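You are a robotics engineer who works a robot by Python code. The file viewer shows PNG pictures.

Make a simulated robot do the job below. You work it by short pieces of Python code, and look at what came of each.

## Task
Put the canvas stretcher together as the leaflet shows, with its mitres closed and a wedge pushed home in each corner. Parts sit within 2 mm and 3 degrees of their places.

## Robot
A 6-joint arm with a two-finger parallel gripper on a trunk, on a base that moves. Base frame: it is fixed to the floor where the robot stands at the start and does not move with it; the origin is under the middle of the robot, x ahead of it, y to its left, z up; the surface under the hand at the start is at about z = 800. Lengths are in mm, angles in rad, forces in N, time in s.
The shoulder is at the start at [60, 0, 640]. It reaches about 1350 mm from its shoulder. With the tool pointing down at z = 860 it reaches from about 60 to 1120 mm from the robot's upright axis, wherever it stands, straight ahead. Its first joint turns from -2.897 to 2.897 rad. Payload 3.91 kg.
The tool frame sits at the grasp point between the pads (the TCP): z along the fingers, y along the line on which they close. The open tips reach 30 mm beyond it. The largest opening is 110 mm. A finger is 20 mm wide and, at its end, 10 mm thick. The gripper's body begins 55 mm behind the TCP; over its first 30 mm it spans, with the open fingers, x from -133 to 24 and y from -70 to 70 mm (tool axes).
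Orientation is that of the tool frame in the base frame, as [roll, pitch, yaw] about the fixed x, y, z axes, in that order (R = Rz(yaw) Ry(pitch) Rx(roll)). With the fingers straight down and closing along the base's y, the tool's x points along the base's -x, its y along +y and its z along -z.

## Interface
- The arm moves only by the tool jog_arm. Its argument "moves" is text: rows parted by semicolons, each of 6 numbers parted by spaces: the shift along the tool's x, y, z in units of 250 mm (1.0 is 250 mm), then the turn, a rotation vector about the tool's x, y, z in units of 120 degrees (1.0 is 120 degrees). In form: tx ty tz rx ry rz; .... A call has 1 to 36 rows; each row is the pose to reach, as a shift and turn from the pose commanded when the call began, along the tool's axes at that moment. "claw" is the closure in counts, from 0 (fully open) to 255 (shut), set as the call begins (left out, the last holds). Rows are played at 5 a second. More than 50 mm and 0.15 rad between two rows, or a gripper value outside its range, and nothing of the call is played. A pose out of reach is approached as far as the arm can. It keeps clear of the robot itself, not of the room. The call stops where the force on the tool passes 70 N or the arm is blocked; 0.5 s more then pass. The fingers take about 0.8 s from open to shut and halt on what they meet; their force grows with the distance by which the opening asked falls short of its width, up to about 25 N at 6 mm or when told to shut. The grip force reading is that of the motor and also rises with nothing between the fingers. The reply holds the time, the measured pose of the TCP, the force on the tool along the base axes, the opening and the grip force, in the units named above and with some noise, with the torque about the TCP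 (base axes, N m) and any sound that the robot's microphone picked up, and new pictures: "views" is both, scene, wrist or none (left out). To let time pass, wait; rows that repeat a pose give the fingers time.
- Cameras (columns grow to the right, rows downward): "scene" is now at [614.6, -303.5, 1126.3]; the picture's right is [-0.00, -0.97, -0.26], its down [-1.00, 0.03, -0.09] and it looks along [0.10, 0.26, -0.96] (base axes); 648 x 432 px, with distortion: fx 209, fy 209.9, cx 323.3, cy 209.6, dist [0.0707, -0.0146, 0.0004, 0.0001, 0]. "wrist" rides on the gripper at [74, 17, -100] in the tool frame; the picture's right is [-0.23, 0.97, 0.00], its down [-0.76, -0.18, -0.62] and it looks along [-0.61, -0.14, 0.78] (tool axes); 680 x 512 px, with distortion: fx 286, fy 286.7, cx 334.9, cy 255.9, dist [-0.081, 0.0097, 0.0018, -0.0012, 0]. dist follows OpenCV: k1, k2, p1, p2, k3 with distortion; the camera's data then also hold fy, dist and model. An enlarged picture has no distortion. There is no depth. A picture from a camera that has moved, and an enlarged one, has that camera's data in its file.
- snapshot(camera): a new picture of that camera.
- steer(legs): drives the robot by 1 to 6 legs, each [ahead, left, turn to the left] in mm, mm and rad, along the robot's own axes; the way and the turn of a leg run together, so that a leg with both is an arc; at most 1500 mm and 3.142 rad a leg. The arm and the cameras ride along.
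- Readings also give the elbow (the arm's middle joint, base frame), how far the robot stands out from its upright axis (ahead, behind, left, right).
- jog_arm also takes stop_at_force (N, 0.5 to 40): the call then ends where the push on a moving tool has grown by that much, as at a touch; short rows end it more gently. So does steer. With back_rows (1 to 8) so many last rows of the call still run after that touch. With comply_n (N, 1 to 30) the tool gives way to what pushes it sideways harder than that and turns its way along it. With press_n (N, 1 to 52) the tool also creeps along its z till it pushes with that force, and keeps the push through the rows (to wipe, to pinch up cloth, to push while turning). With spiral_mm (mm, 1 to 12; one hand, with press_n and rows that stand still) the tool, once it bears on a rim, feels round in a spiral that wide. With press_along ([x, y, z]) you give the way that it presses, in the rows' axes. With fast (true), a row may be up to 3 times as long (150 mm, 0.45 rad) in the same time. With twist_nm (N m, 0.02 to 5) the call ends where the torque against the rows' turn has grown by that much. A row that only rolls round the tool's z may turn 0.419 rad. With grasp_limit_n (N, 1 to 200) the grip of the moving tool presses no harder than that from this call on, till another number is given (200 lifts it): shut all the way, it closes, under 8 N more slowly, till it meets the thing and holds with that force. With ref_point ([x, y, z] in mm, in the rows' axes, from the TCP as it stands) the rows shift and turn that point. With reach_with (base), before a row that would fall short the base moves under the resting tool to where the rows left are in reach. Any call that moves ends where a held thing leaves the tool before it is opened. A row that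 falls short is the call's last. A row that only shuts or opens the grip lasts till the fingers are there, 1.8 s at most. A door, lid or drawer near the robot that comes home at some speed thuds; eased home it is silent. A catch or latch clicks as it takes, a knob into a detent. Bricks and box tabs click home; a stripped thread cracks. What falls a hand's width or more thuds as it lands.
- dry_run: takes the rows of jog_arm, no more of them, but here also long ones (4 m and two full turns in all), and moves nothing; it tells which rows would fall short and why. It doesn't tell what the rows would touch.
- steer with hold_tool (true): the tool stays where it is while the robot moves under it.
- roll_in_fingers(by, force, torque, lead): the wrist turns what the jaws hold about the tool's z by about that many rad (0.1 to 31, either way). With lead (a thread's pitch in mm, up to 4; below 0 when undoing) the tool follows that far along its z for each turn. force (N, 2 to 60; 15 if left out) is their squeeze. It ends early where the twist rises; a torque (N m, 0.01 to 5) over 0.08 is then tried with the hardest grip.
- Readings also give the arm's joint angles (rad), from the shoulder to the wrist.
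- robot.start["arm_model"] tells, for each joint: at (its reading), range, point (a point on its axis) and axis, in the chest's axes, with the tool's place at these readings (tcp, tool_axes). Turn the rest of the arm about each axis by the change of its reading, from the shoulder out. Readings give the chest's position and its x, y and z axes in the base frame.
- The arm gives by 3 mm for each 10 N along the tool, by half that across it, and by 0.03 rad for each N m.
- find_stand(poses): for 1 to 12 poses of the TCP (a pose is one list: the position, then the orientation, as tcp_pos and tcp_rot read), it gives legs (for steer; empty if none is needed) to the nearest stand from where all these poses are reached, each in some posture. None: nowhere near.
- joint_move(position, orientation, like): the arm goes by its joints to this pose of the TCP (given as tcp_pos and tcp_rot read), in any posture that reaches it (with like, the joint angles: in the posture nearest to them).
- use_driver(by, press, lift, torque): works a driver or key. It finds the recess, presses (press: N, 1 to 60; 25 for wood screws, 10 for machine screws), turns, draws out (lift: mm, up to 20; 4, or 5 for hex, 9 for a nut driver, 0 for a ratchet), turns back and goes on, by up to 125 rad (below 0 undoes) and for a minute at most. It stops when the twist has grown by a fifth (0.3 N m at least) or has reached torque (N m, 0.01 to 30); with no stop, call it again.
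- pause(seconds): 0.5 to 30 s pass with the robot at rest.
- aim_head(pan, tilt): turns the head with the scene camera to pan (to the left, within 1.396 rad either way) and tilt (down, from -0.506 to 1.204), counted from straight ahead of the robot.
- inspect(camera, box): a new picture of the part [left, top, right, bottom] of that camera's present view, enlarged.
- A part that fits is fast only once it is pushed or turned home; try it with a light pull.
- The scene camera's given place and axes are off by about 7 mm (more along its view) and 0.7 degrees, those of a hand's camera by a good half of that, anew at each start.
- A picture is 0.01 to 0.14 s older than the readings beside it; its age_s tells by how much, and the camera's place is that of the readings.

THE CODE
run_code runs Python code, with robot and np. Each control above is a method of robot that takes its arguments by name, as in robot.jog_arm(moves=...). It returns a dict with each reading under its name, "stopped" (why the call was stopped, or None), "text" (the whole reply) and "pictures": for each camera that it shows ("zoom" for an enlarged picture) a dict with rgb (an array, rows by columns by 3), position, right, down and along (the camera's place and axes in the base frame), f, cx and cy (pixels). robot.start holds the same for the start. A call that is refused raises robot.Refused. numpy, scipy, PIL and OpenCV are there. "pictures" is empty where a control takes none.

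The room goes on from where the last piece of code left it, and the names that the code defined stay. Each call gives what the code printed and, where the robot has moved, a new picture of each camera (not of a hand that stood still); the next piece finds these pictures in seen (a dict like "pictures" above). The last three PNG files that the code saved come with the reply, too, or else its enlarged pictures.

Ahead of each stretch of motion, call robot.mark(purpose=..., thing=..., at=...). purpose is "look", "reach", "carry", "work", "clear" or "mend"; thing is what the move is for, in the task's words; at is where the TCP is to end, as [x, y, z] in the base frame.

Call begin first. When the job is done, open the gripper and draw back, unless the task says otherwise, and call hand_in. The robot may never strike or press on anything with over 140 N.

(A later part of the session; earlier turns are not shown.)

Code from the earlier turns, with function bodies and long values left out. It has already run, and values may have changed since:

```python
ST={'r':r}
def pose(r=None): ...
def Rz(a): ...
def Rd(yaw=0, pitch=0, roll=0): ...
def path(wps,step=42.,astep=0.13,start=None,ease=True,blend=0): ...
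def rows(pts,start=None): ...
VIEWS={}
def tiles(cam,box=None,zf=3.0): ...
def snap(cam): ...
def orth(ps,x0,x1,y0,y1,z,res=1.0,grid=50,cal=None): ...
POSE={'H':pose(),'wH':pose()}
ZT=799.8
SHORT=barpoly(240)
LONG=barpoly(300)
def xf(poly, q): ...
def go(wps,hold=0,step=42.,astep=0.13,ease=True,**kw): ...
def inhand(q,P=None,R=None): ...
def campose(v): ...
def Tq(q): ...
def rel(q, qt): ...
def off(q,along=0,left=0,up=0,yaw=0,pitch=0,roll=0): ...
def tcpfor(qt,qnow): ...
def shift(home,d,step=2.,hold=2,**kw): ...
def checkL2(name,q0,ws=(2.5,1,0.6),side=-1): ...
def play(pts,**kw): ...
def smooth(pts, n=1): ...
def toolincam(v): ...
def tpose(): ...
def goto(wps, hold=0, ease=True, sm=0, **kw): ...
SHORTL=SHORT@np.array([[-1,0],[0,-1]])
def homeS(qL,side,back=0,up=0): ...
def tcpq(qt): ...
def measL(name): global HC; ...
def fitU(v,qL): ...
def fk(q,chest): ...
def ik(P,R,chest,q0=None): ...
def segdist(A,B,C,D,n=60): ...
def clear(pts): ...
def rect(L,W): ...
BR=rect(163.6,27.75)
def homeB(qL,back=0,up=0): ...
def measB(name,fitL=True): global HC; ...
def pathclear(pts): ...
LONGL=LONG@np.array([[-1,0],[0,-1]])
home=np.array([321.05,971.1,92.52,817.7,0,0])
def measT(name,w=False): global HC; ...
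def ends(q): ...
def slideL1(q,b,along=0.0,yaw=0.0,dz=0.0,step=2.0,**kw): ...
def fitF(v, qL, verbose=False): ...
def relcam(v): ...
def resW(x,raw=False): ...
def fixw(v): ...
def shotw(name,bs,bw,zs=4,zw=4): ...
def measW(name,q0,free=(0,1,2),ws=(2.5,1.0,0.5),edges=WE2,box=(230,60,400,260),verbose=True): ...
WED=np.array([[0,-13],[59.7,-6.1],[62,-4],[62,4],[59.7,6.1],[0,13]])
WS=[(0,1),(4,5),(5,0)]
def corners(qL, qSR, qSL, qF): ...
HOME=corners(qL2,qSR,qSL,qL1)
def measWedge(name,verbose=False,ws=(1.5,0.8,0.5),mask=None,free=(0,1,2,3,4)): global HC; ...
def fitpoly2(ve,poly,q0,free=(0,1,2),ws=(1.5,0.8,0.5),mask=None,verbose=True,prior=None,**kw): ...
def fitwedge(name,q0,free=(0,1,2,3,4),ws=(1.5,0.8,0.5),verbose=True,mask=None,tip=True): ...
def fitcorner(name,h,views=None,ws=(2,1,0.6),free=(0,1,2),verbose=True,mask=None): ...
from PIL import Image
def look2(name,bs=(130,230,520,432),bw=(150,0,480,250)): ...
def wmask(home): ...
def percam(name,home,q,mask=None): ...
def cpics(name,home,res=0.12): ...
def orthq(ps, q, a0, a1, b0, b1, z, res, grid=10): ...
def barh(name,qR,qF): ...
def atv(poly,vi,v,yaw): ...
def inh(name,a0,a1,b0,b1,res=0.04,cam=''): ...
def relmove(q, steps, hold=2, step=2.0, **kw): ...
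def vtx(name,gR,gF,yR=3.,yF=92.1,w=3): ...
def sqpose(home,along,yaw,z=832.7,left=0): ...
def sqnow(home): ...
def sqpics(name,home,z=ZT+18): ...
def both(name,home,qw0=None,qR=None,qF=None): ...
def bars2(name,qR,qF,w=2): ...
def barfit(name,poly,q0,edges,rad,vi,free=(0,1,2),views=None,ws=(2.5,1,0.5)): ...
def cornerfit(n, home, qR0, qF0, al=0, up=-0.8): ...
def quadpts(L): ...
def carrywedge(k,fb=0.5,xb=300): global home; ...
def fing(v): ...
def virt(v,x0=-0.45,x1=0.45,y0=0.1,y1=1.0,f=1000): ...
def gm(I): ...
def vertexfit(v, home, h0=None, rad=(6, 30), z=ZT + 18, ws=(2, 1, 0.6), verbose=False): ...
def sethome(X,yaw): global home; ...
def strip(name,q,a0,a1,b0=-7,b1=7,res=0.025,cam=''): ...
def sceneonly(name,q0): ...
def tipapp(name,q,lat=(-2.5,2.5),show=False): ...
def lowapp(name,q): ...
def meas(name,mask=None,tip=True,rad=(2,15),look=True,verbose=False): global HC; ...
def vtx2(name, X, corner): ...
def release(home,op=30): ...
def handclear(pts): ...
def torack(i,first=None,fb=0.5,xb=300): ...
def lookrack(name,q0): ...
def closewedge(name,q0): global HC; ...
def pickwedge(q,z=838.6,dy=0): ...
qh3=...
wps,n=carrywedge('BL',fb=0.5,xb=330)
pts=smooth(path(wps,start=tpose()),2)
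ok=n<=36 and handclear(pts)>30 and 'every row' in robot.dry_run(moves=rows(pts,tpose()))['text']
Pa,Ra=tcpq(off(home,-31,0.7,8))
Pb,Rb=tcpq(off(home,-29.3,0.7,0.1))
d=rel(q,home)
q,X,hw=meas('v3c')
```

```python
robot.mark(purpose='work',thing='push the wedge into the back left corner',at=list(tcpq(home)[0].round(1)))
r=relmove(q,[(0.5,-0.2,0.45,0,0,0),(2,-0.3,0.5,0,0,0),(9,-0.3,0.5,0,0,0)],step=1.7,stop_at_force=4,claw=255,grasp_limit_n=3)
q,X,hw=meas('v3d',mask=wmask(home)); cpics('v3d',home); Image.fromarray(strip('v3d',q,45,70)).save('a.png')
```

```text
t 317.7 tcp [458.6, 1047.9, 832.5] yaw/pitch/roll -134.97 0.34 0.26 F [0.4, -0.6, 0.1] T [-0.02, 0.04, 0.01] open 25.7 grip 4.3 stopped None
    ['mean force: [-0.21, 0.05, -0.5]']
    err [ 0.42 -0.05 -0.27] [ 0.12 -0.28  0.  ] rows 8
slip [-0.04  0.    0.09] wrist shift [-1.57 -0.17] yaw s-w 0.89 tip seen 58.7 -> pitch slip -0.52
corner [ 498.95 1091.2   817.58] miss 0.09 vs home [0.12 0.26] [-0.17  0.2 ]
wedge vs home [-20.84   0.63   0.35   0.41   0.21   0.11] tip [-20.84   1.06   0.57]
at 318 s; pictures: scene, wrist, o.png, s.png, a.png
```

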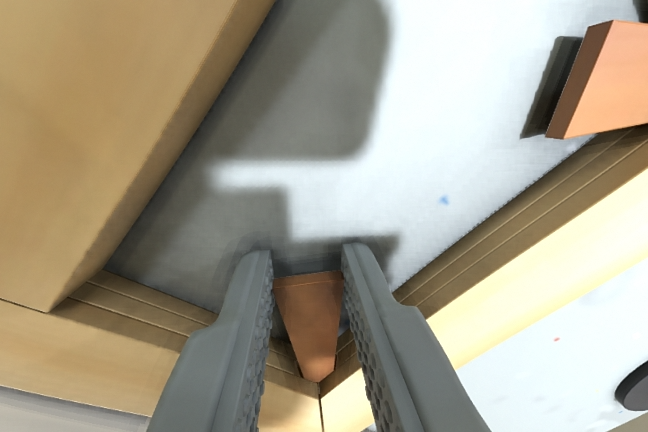

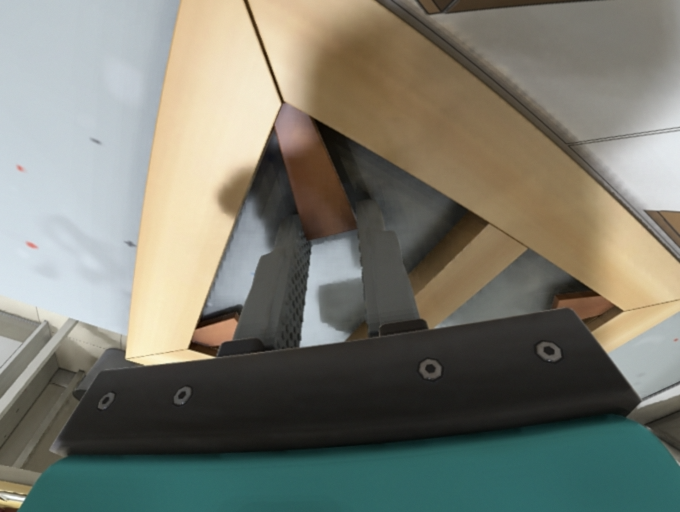

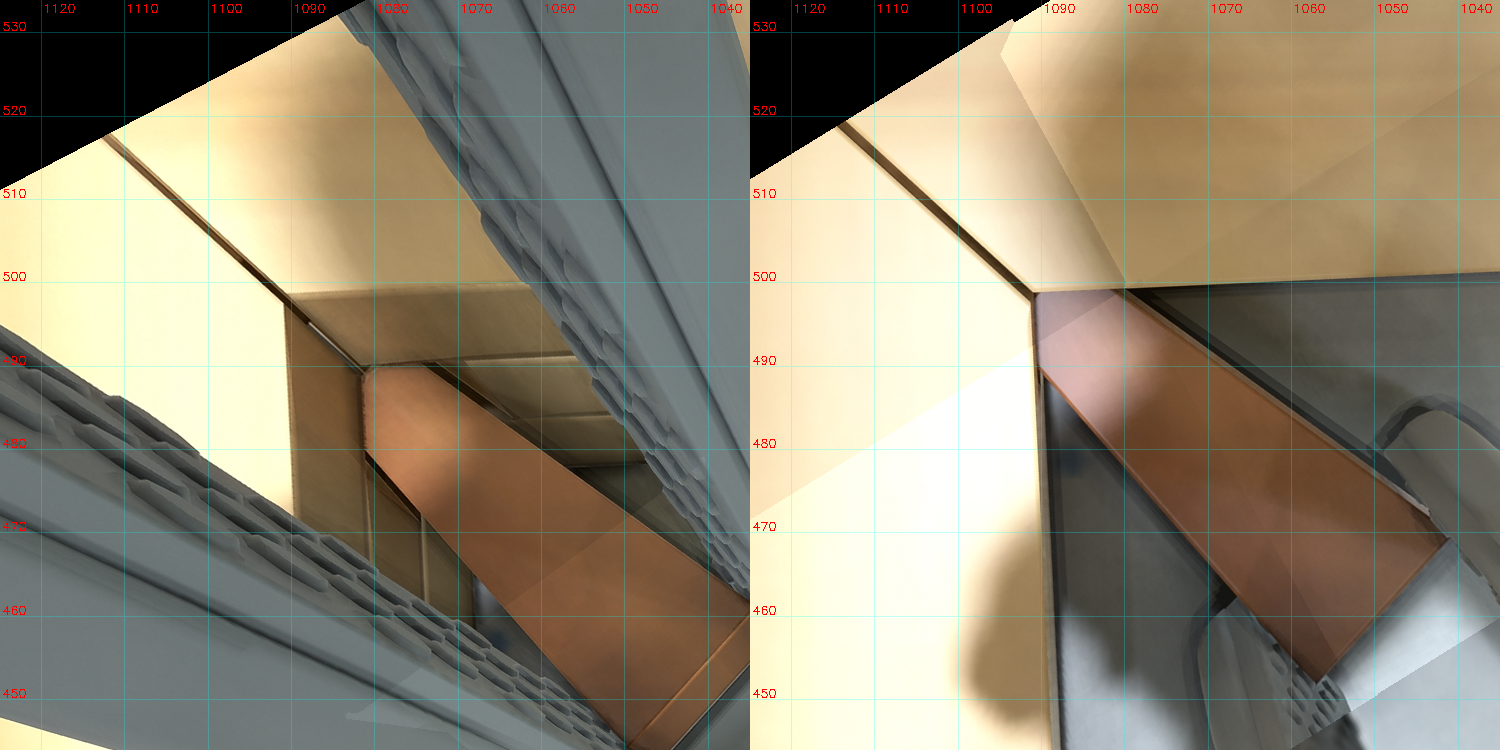

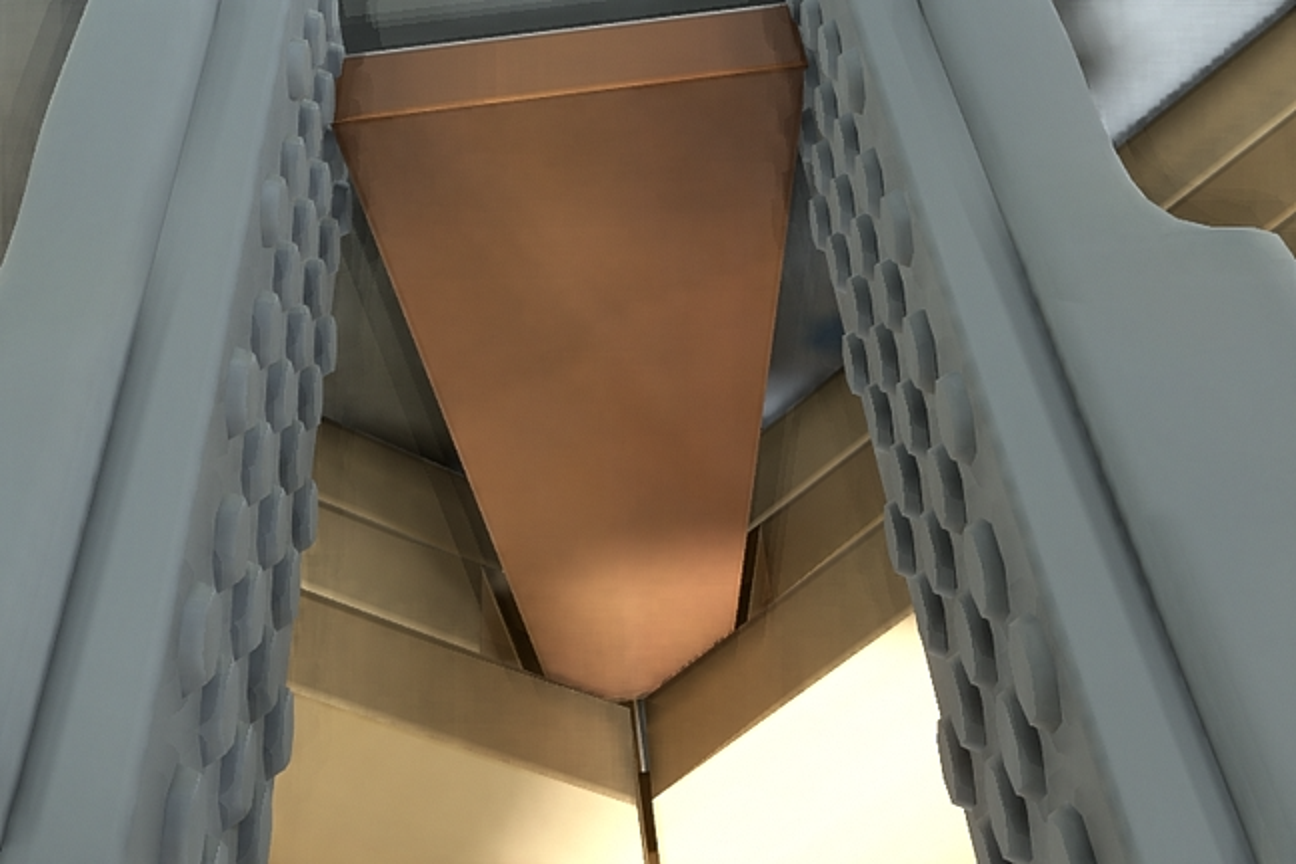

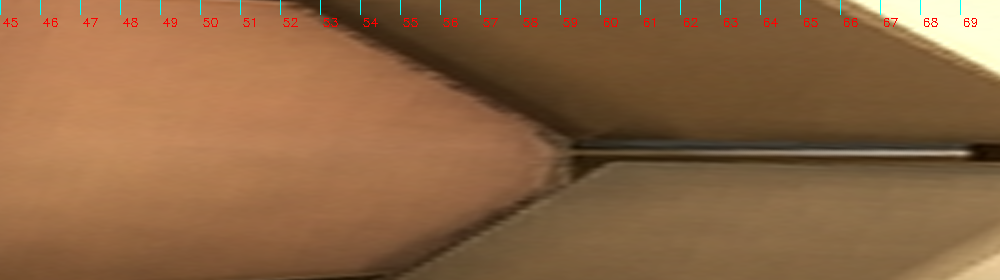

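```python
HC=inhand(off(q,0,0,0,0,-0.3),*campose('v3d'))
r=shift(home,[13,0,-0.25],2.0,stop_at_force=4)
q,X,hw=meas('v3e',mask=wmask(home),tip=False); cpics('v3e',home)
```

```text
t 319.8 tcp [467.5, 1057.0, 831.6] yaw/pitch/roll -134.97 0.34 0.26 F [-1.4, 0.3, -0.2] T [0.04, 0.02, -0.01] open 25.7 grip 3.9 stopped None
    ['mean force: [0.27, -0.53, 0.11]']
    err [ 0.09 -0.46 -0.65] [0. 0. 0.] rows 9
slip [0.01 0.   0.13] wrist shift [-1.33 -0.2 ] yaw s-w 0.13 tip seen 59.82 -> pitch slip 0.00
corner [ 499.19 1091.22  817.52] miss 0.08 vs home [0.31 0.  ] [-0.06  0.13]
wedge vs home [-7.28  0.86 -0.62  0.55 -0.06  0.11] tip [-7.28  1.44 -0.68]
at 320 s; pictures: scene, wrist, o.png, s.png
```

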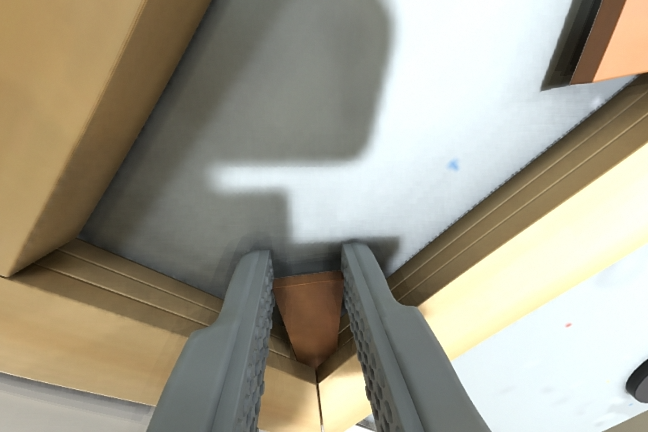

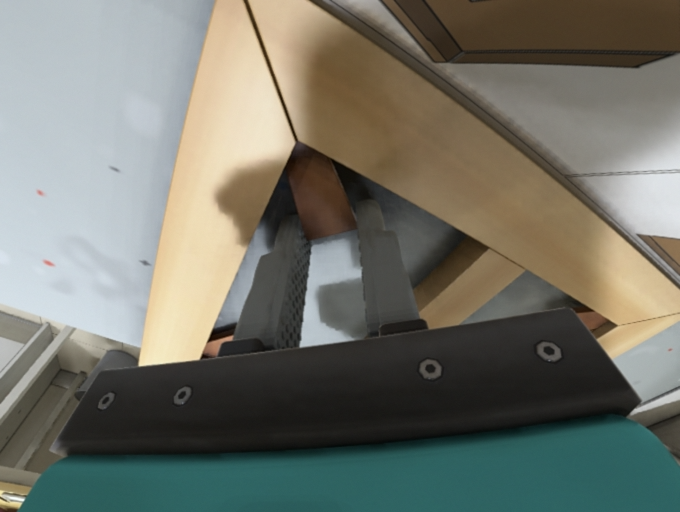

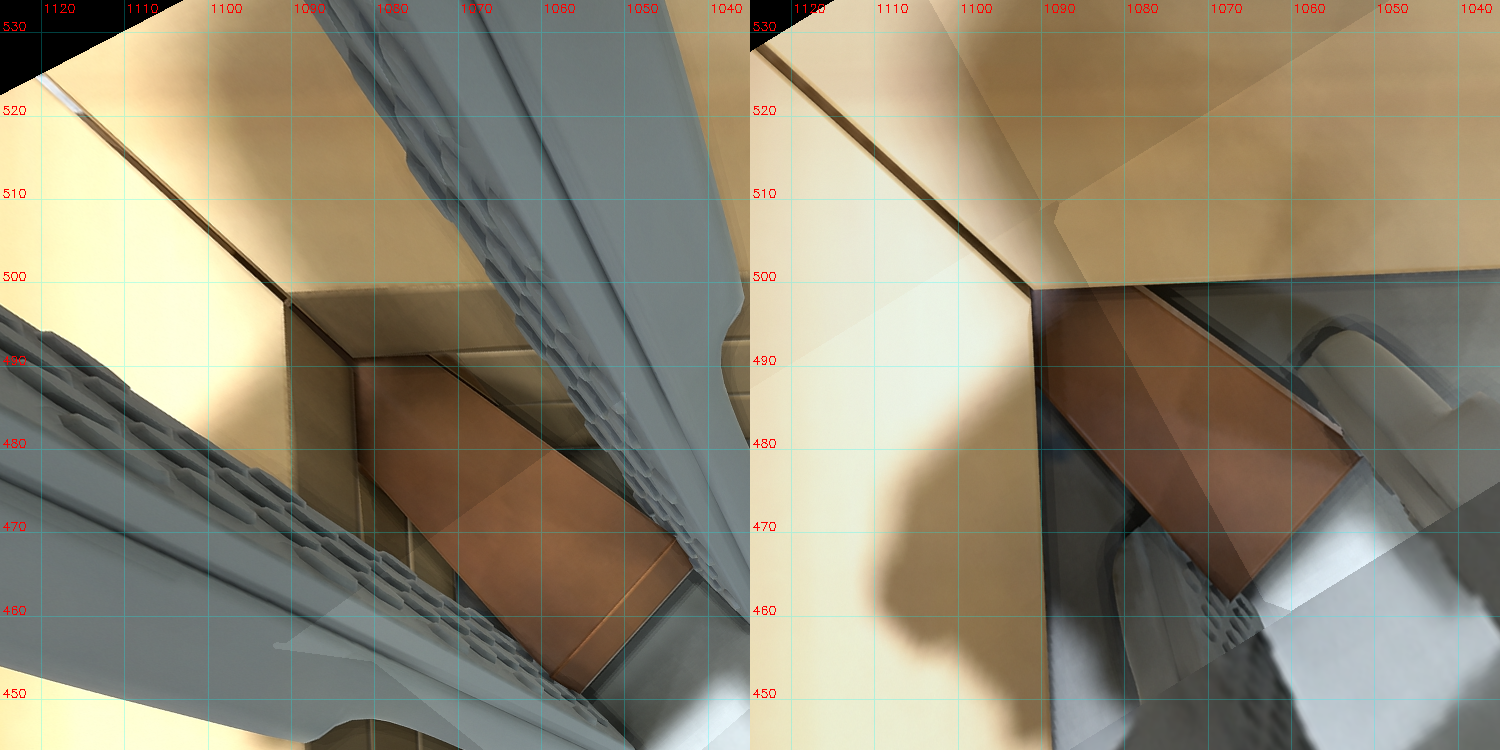

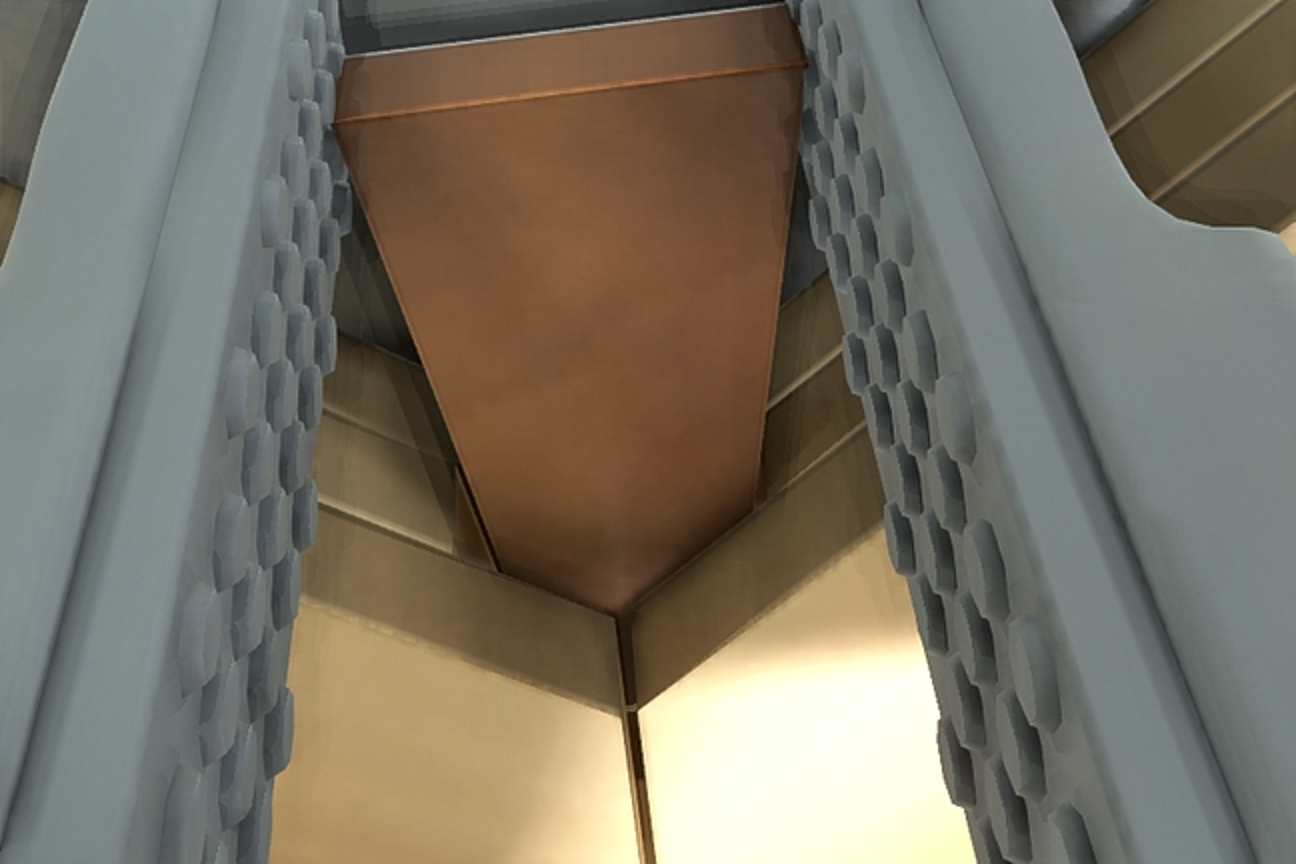

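```python
P,R=pose(); A=Tq(home)[1]
r=go([(P+A@[1.5,0,0.55],R,1.7),(P+A@[5.5,-0.3,0.7],Rz(-0.2)@R,1.7),(P+A@[7.4,-1.0,0.7],Rz(-0.3)@R,1.2)],hold=2,ease=False,stop_at_force=4)
q,X,hw=meas('v3f',mask=wmask(home),tip=False); cpics('v3f',home)
```

```text
t 321.4 tcp [473.8, 1062.0, 832.0] yaw/pitch/roll -135.48 0.46 0.15 F [0.7, 1.0, -0.4] T [0.0, -0.03, 0.02] open 25.7 grip 3.2 stopped None
    ['mean force: [-0.36, -0.67, 0.25]']
    err [ 0.55  0.23 -0.3 ] [ 0.    0.16 -0.22] rows 7
slip [-0.07  0.02  0.28] wrist shift [-1.45 -0.28] yaw s-w 0.07 tip seen 59.82 -> pitch slip 0.00
corner [ 499.07 1090.97  817.51] miss 0.07 vs home [ 0.06 -0.08] [-0.32  0.04]
wedge vs home [ 0.25 -0.17  0.05  0.36 -0.18  0.12] tip [ 0.25  0.21 -0.14]
at 321 s; pictures: scene, wrist, o.png, s.png
```

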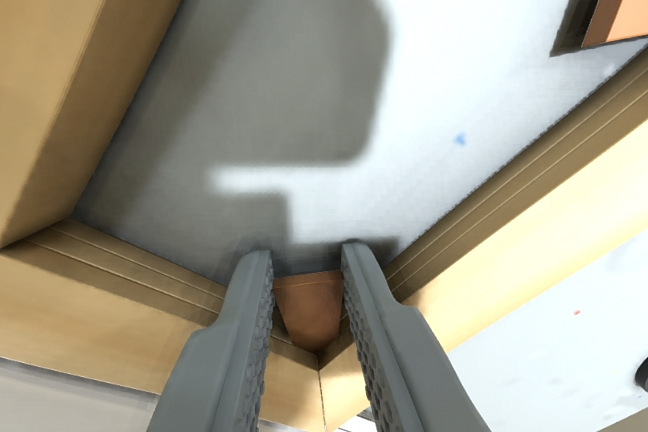

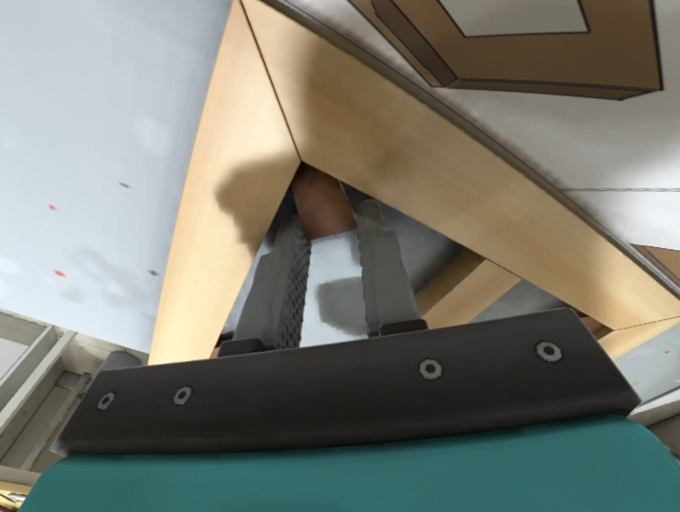

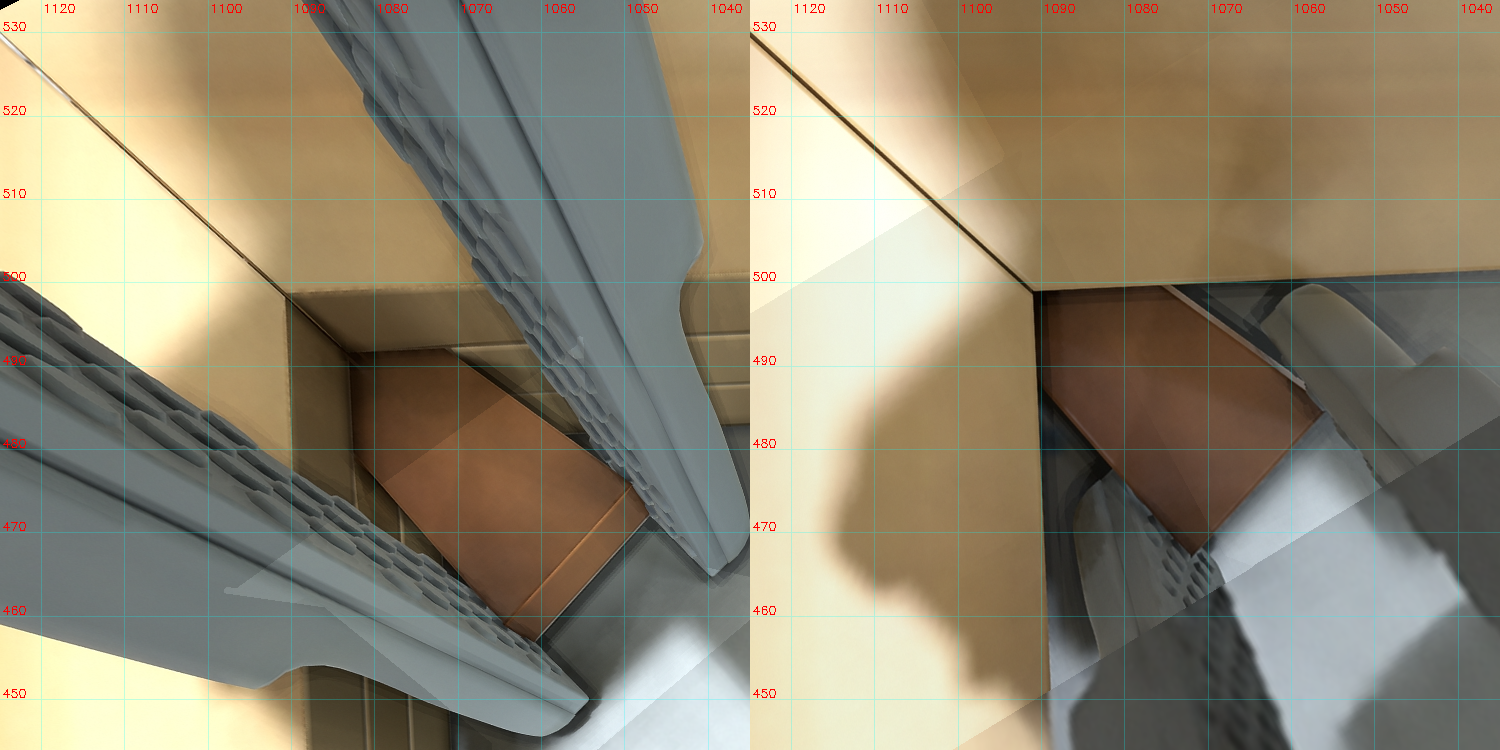

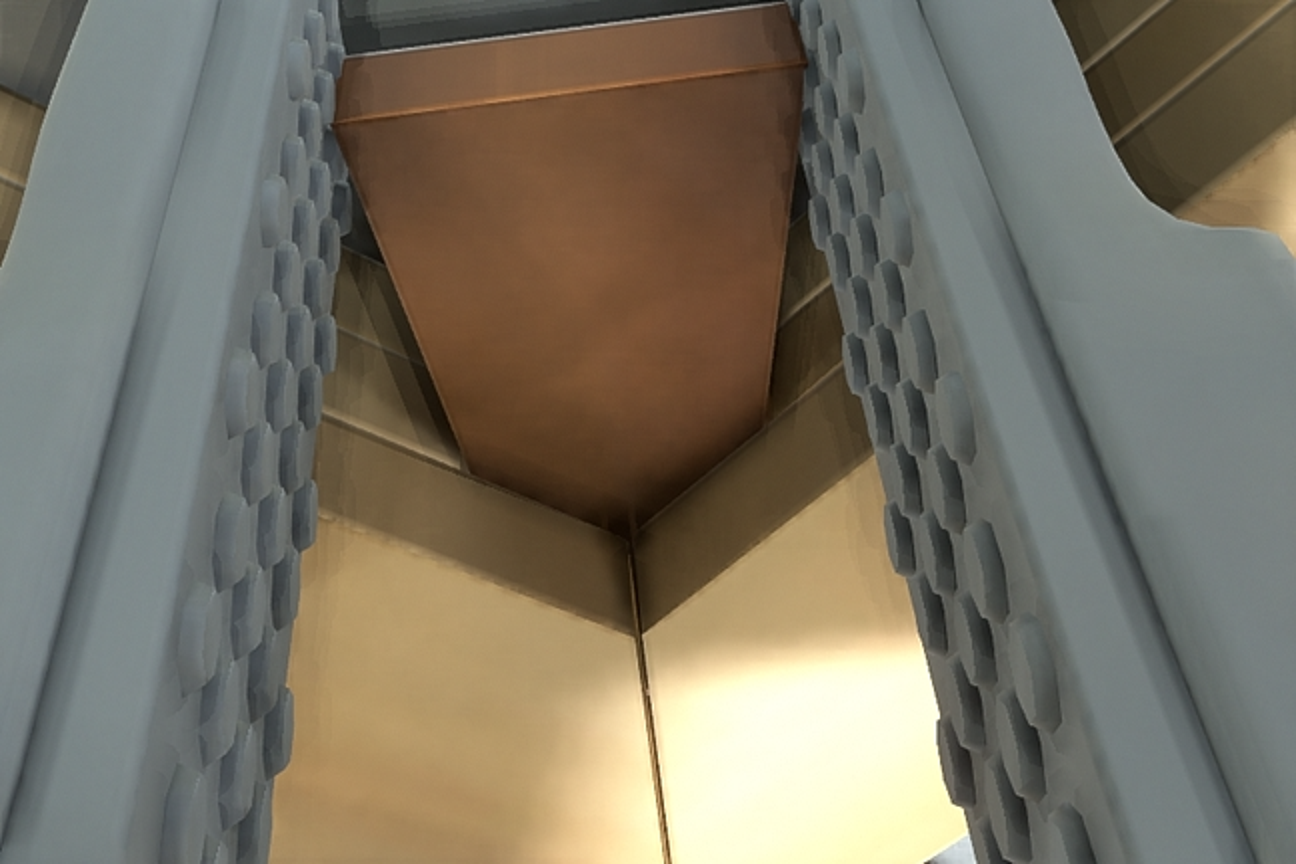

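```python
r=release(home,29)
P,R=tpose(); robot.mark(purpose='clear',thing='finished stretcher',at=[405,975,985])
wps=[(P+[-12,-14,45],Rd(218),35),((405,975,985),Rd(182),40)]
handclear(path(wps,start=(P,R)))
r=goto(wps,sm=1,claw=0,grasp_limit_n=200)
VIEWS['F2']=[snap('scene')]+tiles('scene',[130,0,520,330],5); POSE['F2']=pose(); VIEWS['wF2']=[snap('wrist')]+tiles('wrist',[100,30,600,350],4); fixw('F2')
Image.fromarray(orth(VIEWS['F2'],280,560,805,1145,ZT+18,0.27,20)).save('a.png')
```

```text
t 323.0 tcp [468.8, 1060.9, 862.6] yaw/pitch/roll -135.48 0.52 0.15 F [-0.4, 0.7, 0.4] T [0.0, -0.03, -0.04] open 28.6 grip 0.1 stopped None
    err [-2.29  1.84  0.6 ] [-0.04  0.04 -0.  ] rows 5
hand clearance leaflet 1, 2, label [ 260.   38. 1113.] at rows [7 0 7]
t 325.2 tcp [405.1, 975.5, 985.7] yaw/pitch/roll -177.65 -0.17 0.21 F [0.1, 0.5, 0.1] T [0.04, -0.01, 0.03] open 109.9 grip 0.2 stopped None
    true [406.02 974.72 985.38] err [ 1.02 -0.28  0.38] [-0.08 -0.11  0.29] rows 8
at 325 s; pictures: scene, wrist, a.png
```

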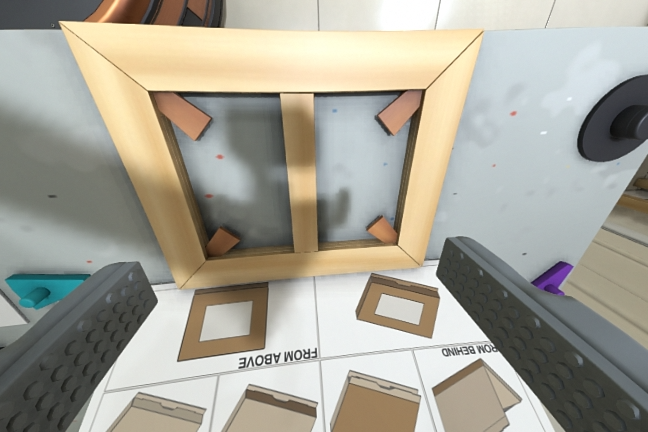

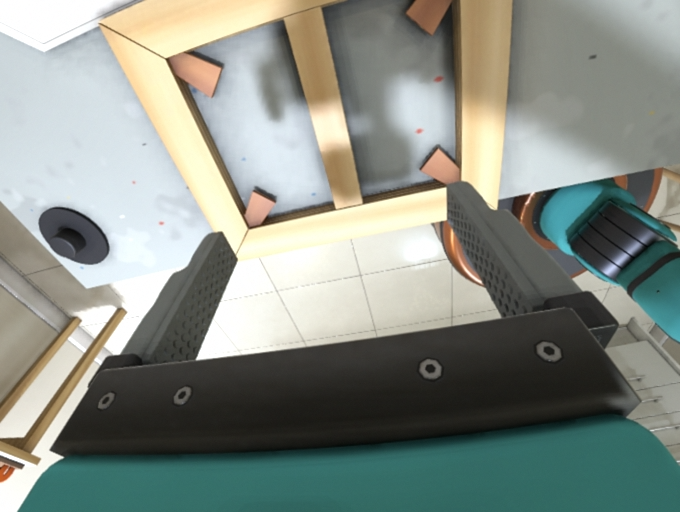

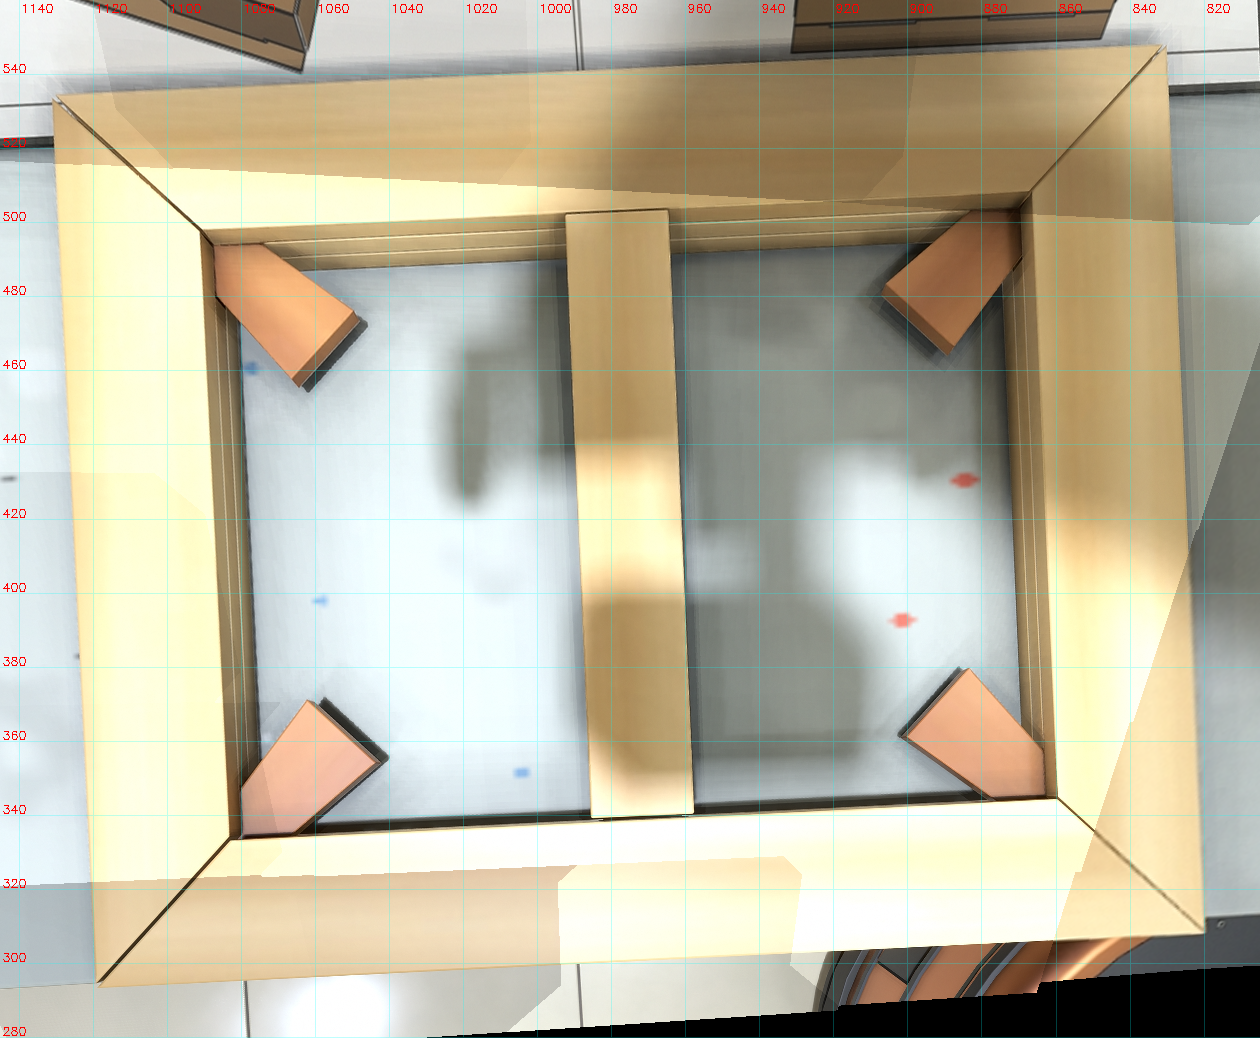

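```python
def fullF(name,qL0,box=(45,0,500,310),look=True):
    if look: VIEWS[name]=[snap('scene')]+tiles('scene',list(box),6); POSE[name]=pose()
    v=name; E=[(0,1),(2,3)]
    f=lambda poly,q0,free,ed,ws=(1.6,0.8,0.5),**k: fitpoly2({v:ed},poly,q0,free=free,ws=ws,step=2.5,trim=3,thr=2.5,**k)
    qL=f(LONG,qL0,(0,2),E); qL=f(LONG,qL,(0,1,2),E+[(1,2),(3,0)],ws=(1.0,0.6))
    a=f(SHORT,homeS(qL,-1),(1,2),E); a=f(SHORT,a,(0,1,2),E+[(1,2),(3,0)],ws=(1.0,0.6))
    b=f(SHORTL,homeS(qL,1),(1,2),E); b=f(SHORTL,b,(0,1,2),E+[(1,2),(3,0)],ws=(1.0,0.6))
    hl=off(qL,0,202,0); c=f(LONGL,hl,(0,2),E); c=f(LONGL,c,(0,1,2),E+[(1,2),(3,0)],ws=(1.0,0.6))
    d=f(BR,homeB(qL),(1,2),E); d=f(BR,d,(0,1,2),E+[(1,2),(3,0)],ws=(1.0,0.6))
    print('base',qL.round(2),'\nright',rel(a,homeS(qL,-1)),'\nleft',rel(b,homeS(qL,1)),'\nfront',rel(c,hl),'\nbrace',rel(d,homeB(qL)))
    H=corners(qL,homeS(qL,-1),homeS(qL,1),hl); Hl=corners(qL,a,b,c); W={}
    for k in H:
        q0=off(Hl[k],0,0,-0.7,0,0.8); m=lambda v_,P:(Tq(q0)[1].T@(P-Tq(q0)[0]))[0]<22
        W[k]=fitpoly2({v:WS},WED,q0,free=(0,1,2),ws=(1.6,0.8,0.5),step=1.2,trim=1.5,thr=2.5,mask=m,verbose=False); print(k,'vs ideal',rel(W[k],H[k])[[0,1,3]],'vs own corner',rel(W[k],Hl[k])[[0,1,3]])
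    return qL,a,b,c,d,W,Hl
qLf,a,b,c,d,W,Hl=fullF('F3',np.array([522.6,979.3,92.4,817.7,0,0]))
def cornerpics(name,Hl,fn='b.png'):
    Image.fromarray(np.vstack([np.hstack([orthq(VIEWS[name],Hl[k],-8,100,-20,20,ZT+18,0.14) for k in ks]) for ks in (('BL','BR'),('FL','FR'))])).save(fn)
cornerpics('F3',Hl)
Image.fromarray(np.hstack([orthq(VIEWS['F3'],d,x-12,x+12,-22,22,ZT+18,0.06,5) for x in (-82,82)])).save('a.png')
```

```text
fit [522.32 979.3   92.6  817.7    0.     0.  ] | F3(0-1):120/-0.09 F3(2-3):89/-0.06
fit [522.46 979.87  92.6  817.7    0.     0.  ] | F3(0-1):119/0.04 F3(2-3):89/-0.19 F3(1-2):21/0.15 F3(3-0):21/0.16
fit [427.51 844.08   2.46 817.7    0.     0.  ] | F3(0-1):95/-0.08 F3(2-3):65/-0.10
fit [427.48 844.03   2.47 817.7    0.     0.  ] | F3(0-1):95/-0.04 F3(2-3):65/-0.15 F3(1-2):21/0.13 F3(3-0):16/0.24
fit [ 415.62 1106.22    2.82  817.7     0.      0.  ] | F3(0-1):95/-0.03 F3(2-3):65/-0.03
fit [ 415.05 1106.29    2.82  817.7     0.      0.  ] | F3(0-1):95/0.05 F3(2-3):65/-0.11 F3(1-2):21/0.11 F3(3-0):21/0.10
fit [319.81 970.71  92.86 817.7   -0.     0.  ] | F3(0-1):105/-0.00 F3(2-3):89/0.01
fit [319.85 970.13  92.87 817.7   -0.     0.  ] | F3(0-1):107/-0.01 F3(2-3):89/0.02 F3(1-2):21/-0.03 F3(3-0):21/-0.01
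fit [421.56 975.12   2.49 817.7    0.     0.  ] | F3(0-1):65/-0.04 F3(2-3):65/-0.08
fit [421.52 975.12   2.49 817.7    0.     0.  ] | F3(0-1):65/-0.04 F3(2-3):65/-0.07 F3(1-2):11/0.30 F3(3-0):11/0.04
base [522.46 979.87  92.6  817.7    0.     0.  ] 
right [-0.04 -0.4   0.   -0.13 -0.    0.  ] 
left [-0.57  0.16  0.    0.22 -0.    0.  ] 
front [-0.54  0.85  0.    0.27 -0.    0.  ] 
brace [-0.05 -0.17  0.   -0.11 -0.    0.  ]
FL vs ideal [ 0.35  1.03 -0.3 ] vs own corner [-0.5   0.01 -0.39]
FR vs ideal [ 0.34 -0.14 -0.18] vs own corner [-0.04  0.   -0.27]
BL vs ideal [-0.31  0.05  0.4 ] vs own corner [-0.65 -0.23  0.31]
BR vs ideal [ 0.41  0.32 -0.52] vs own corner [-0.    0.79 -0.61]
at 325 s; pictures: b.png, a.png
```

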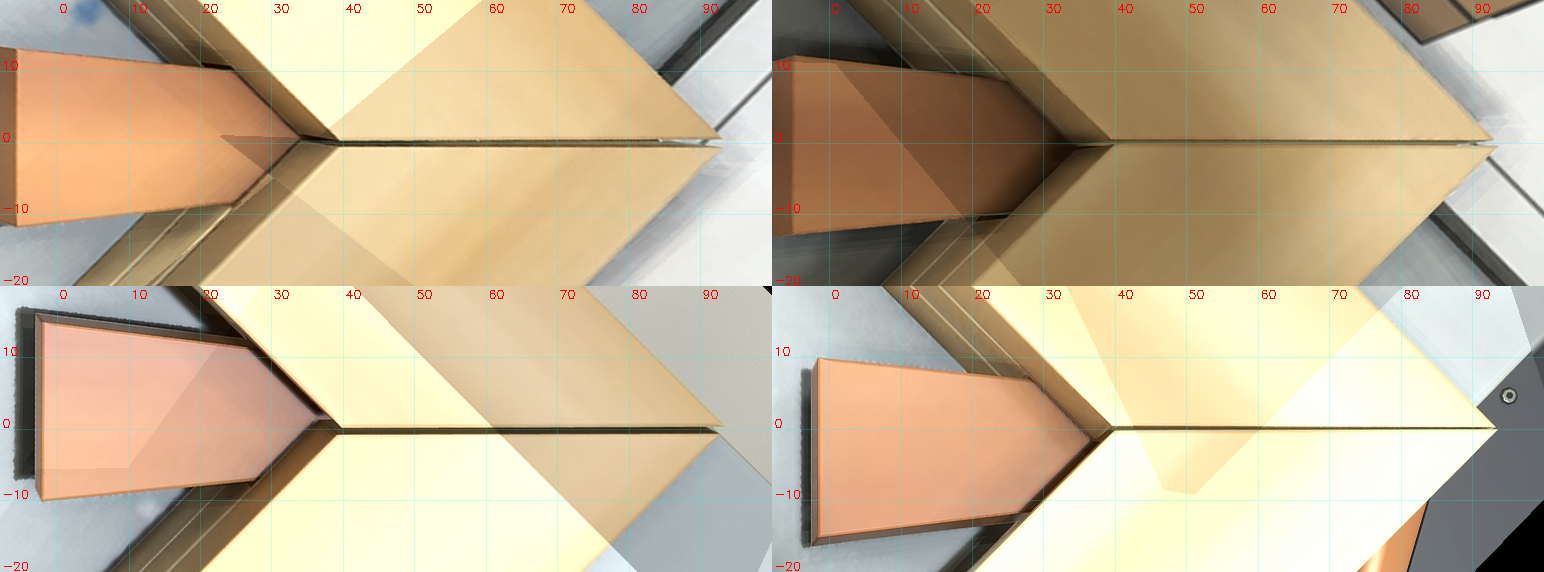

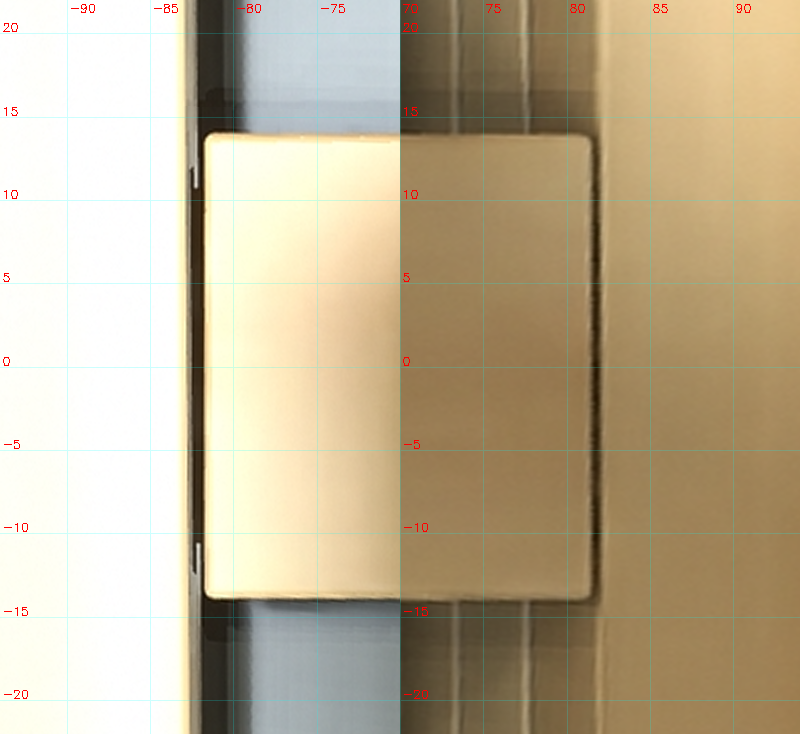

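```python
Rp=Rd(92.8); C=xf([[52,19+3.5-55]],c)[0]; C[2]=836.5; print(C, xf([[52,19]],c))
robot.mark(purpose='reach',thing='front long bar, outer face near its left end',at=list(C.round(1)))
P,R=tpose(); wps=[(C+[0,0,85],Rd(110),30),(C+[0,0,26],Rp,22)]
handclear(path(wps,start=(P,R)))
r=goto(wps,sm=1,hold=1)
def frontfit(name,q0,look=True):
    if look: VIEWS[name]=[snap('scene')]+tiles('scene',[60,0,470,300],4); POSE[name]=pose()
    m=lambda v,P:P[1]>1035
    f=fitpoly2({name:[(0,1),(2,3),(3,0)]},LONGL,q0,free=(0,1,2),ws=(1.6,0.8,0.5),step=1.5,trim=3,thr=2.5,mask=m)
    P,R=tpose(); Cc=P+R[:,1]*0.46; A,B=Tq(f); dd=B.T@(Cc-A); op=ST['r']['opening']
    print('front vertex',xf(LONGL,f)[3][:2].round(2),'yaw %.2f'%f[2],'hand along %.1f, gap pad to bar %.2f, z %.1f'%(dd[0],dd[1]+op/2-19,Cc[2]))
    Image.fromarray(orthq(VIEWS[name],Hl['FL'],-8,100,-22,22,ZT+18,0.08)).save('b.png'); return f,dd[1]+op/2-19
f,gap=frontfit('K1',off(c,0.5,-0.8))
```

```text
[ 349.7028832  1023.69052841  836.5       ] [[ 298.26737095 1021.11408137  817.7       ]]
hand clearance leaflet 1, 2, label [ 254.  154. 1095.] at rows [2 4 4]
t 328.9 tcp [349.3, 1024.4, 862.5] yaw/pitch/roll 92.68 -0.11 -0.21 F [-0.2, -0.1, 0.4] T [0.02, -0.04, 0.01] open 109.9 grip 0.1 stopped None
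    true [ 348.85 1023.93  862.91] err [-0.85  0.24  0.41] [-0.1  -0.26 -0.13] rows 15
fit [320.07 970.34  92.69 817.7   -0.     0.  ] | K1(0-1):46/0.09 K1(2-3):31/0.08 K1(3-0):20/0.00
front vertex [ 333.79 1083.11] yaw 92.69 hand along 52.2, gap pad to bar 5.14, z 862.9
at 329 s; pictures: scene, wrist, b.png
```

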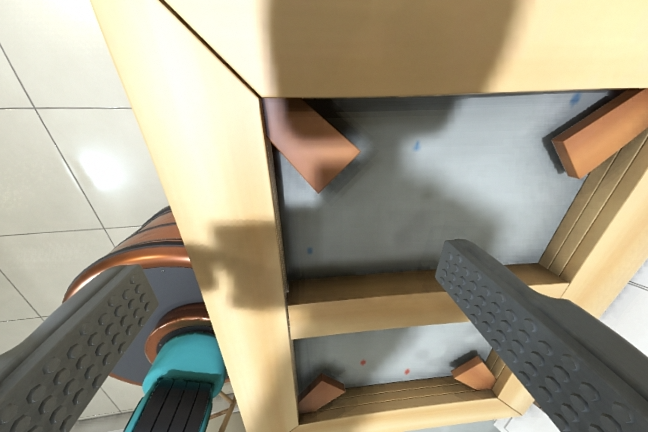

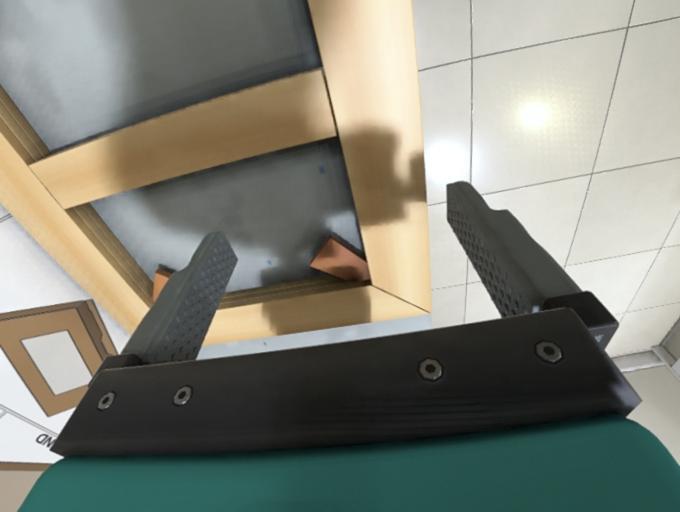

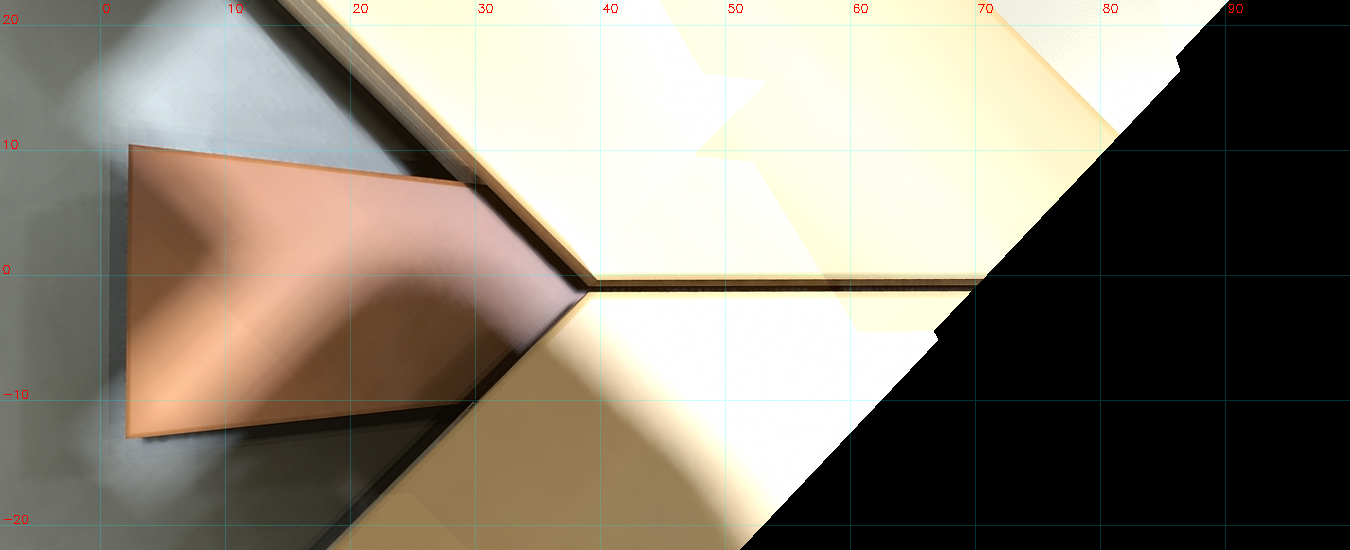

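```python
P,R=pose(); r=go([(P+[1.5,0,-13],R,9),(P+[2,0,-26.5],R,6)],hold=2,ease=False,stop_at_force=4)
f,gap=frontfit('K2',f)
```

```text
t 330.5 tcp [351.3, 1022.5, 837.0] yaw/pitch/roll 92.68 -0.23 -0.21 F [0.3, 0.6, -0.6] T [0.0, 0.03, 0.0] open 109.9 grip 0.0 stopped None
    ['mean force: [-0.45, 0.03, 0.23]']
    err [ 0.  -1.9  1. ] [-0.11 -0.01  0.  ] rows 6
fit [320.29 970.59  92.85 817.7   -0.     0.  ] | K2(0-1):32/0.01 K2(2-3):31/0.00 K2(3-0):11/0.00
front vertex [ 333.7 1083.4] yaw 92.85 hand along 51.1, gap pad to bar 2.97, z 836.3
at 331 s; pictures: scene, wrist, b.png
```

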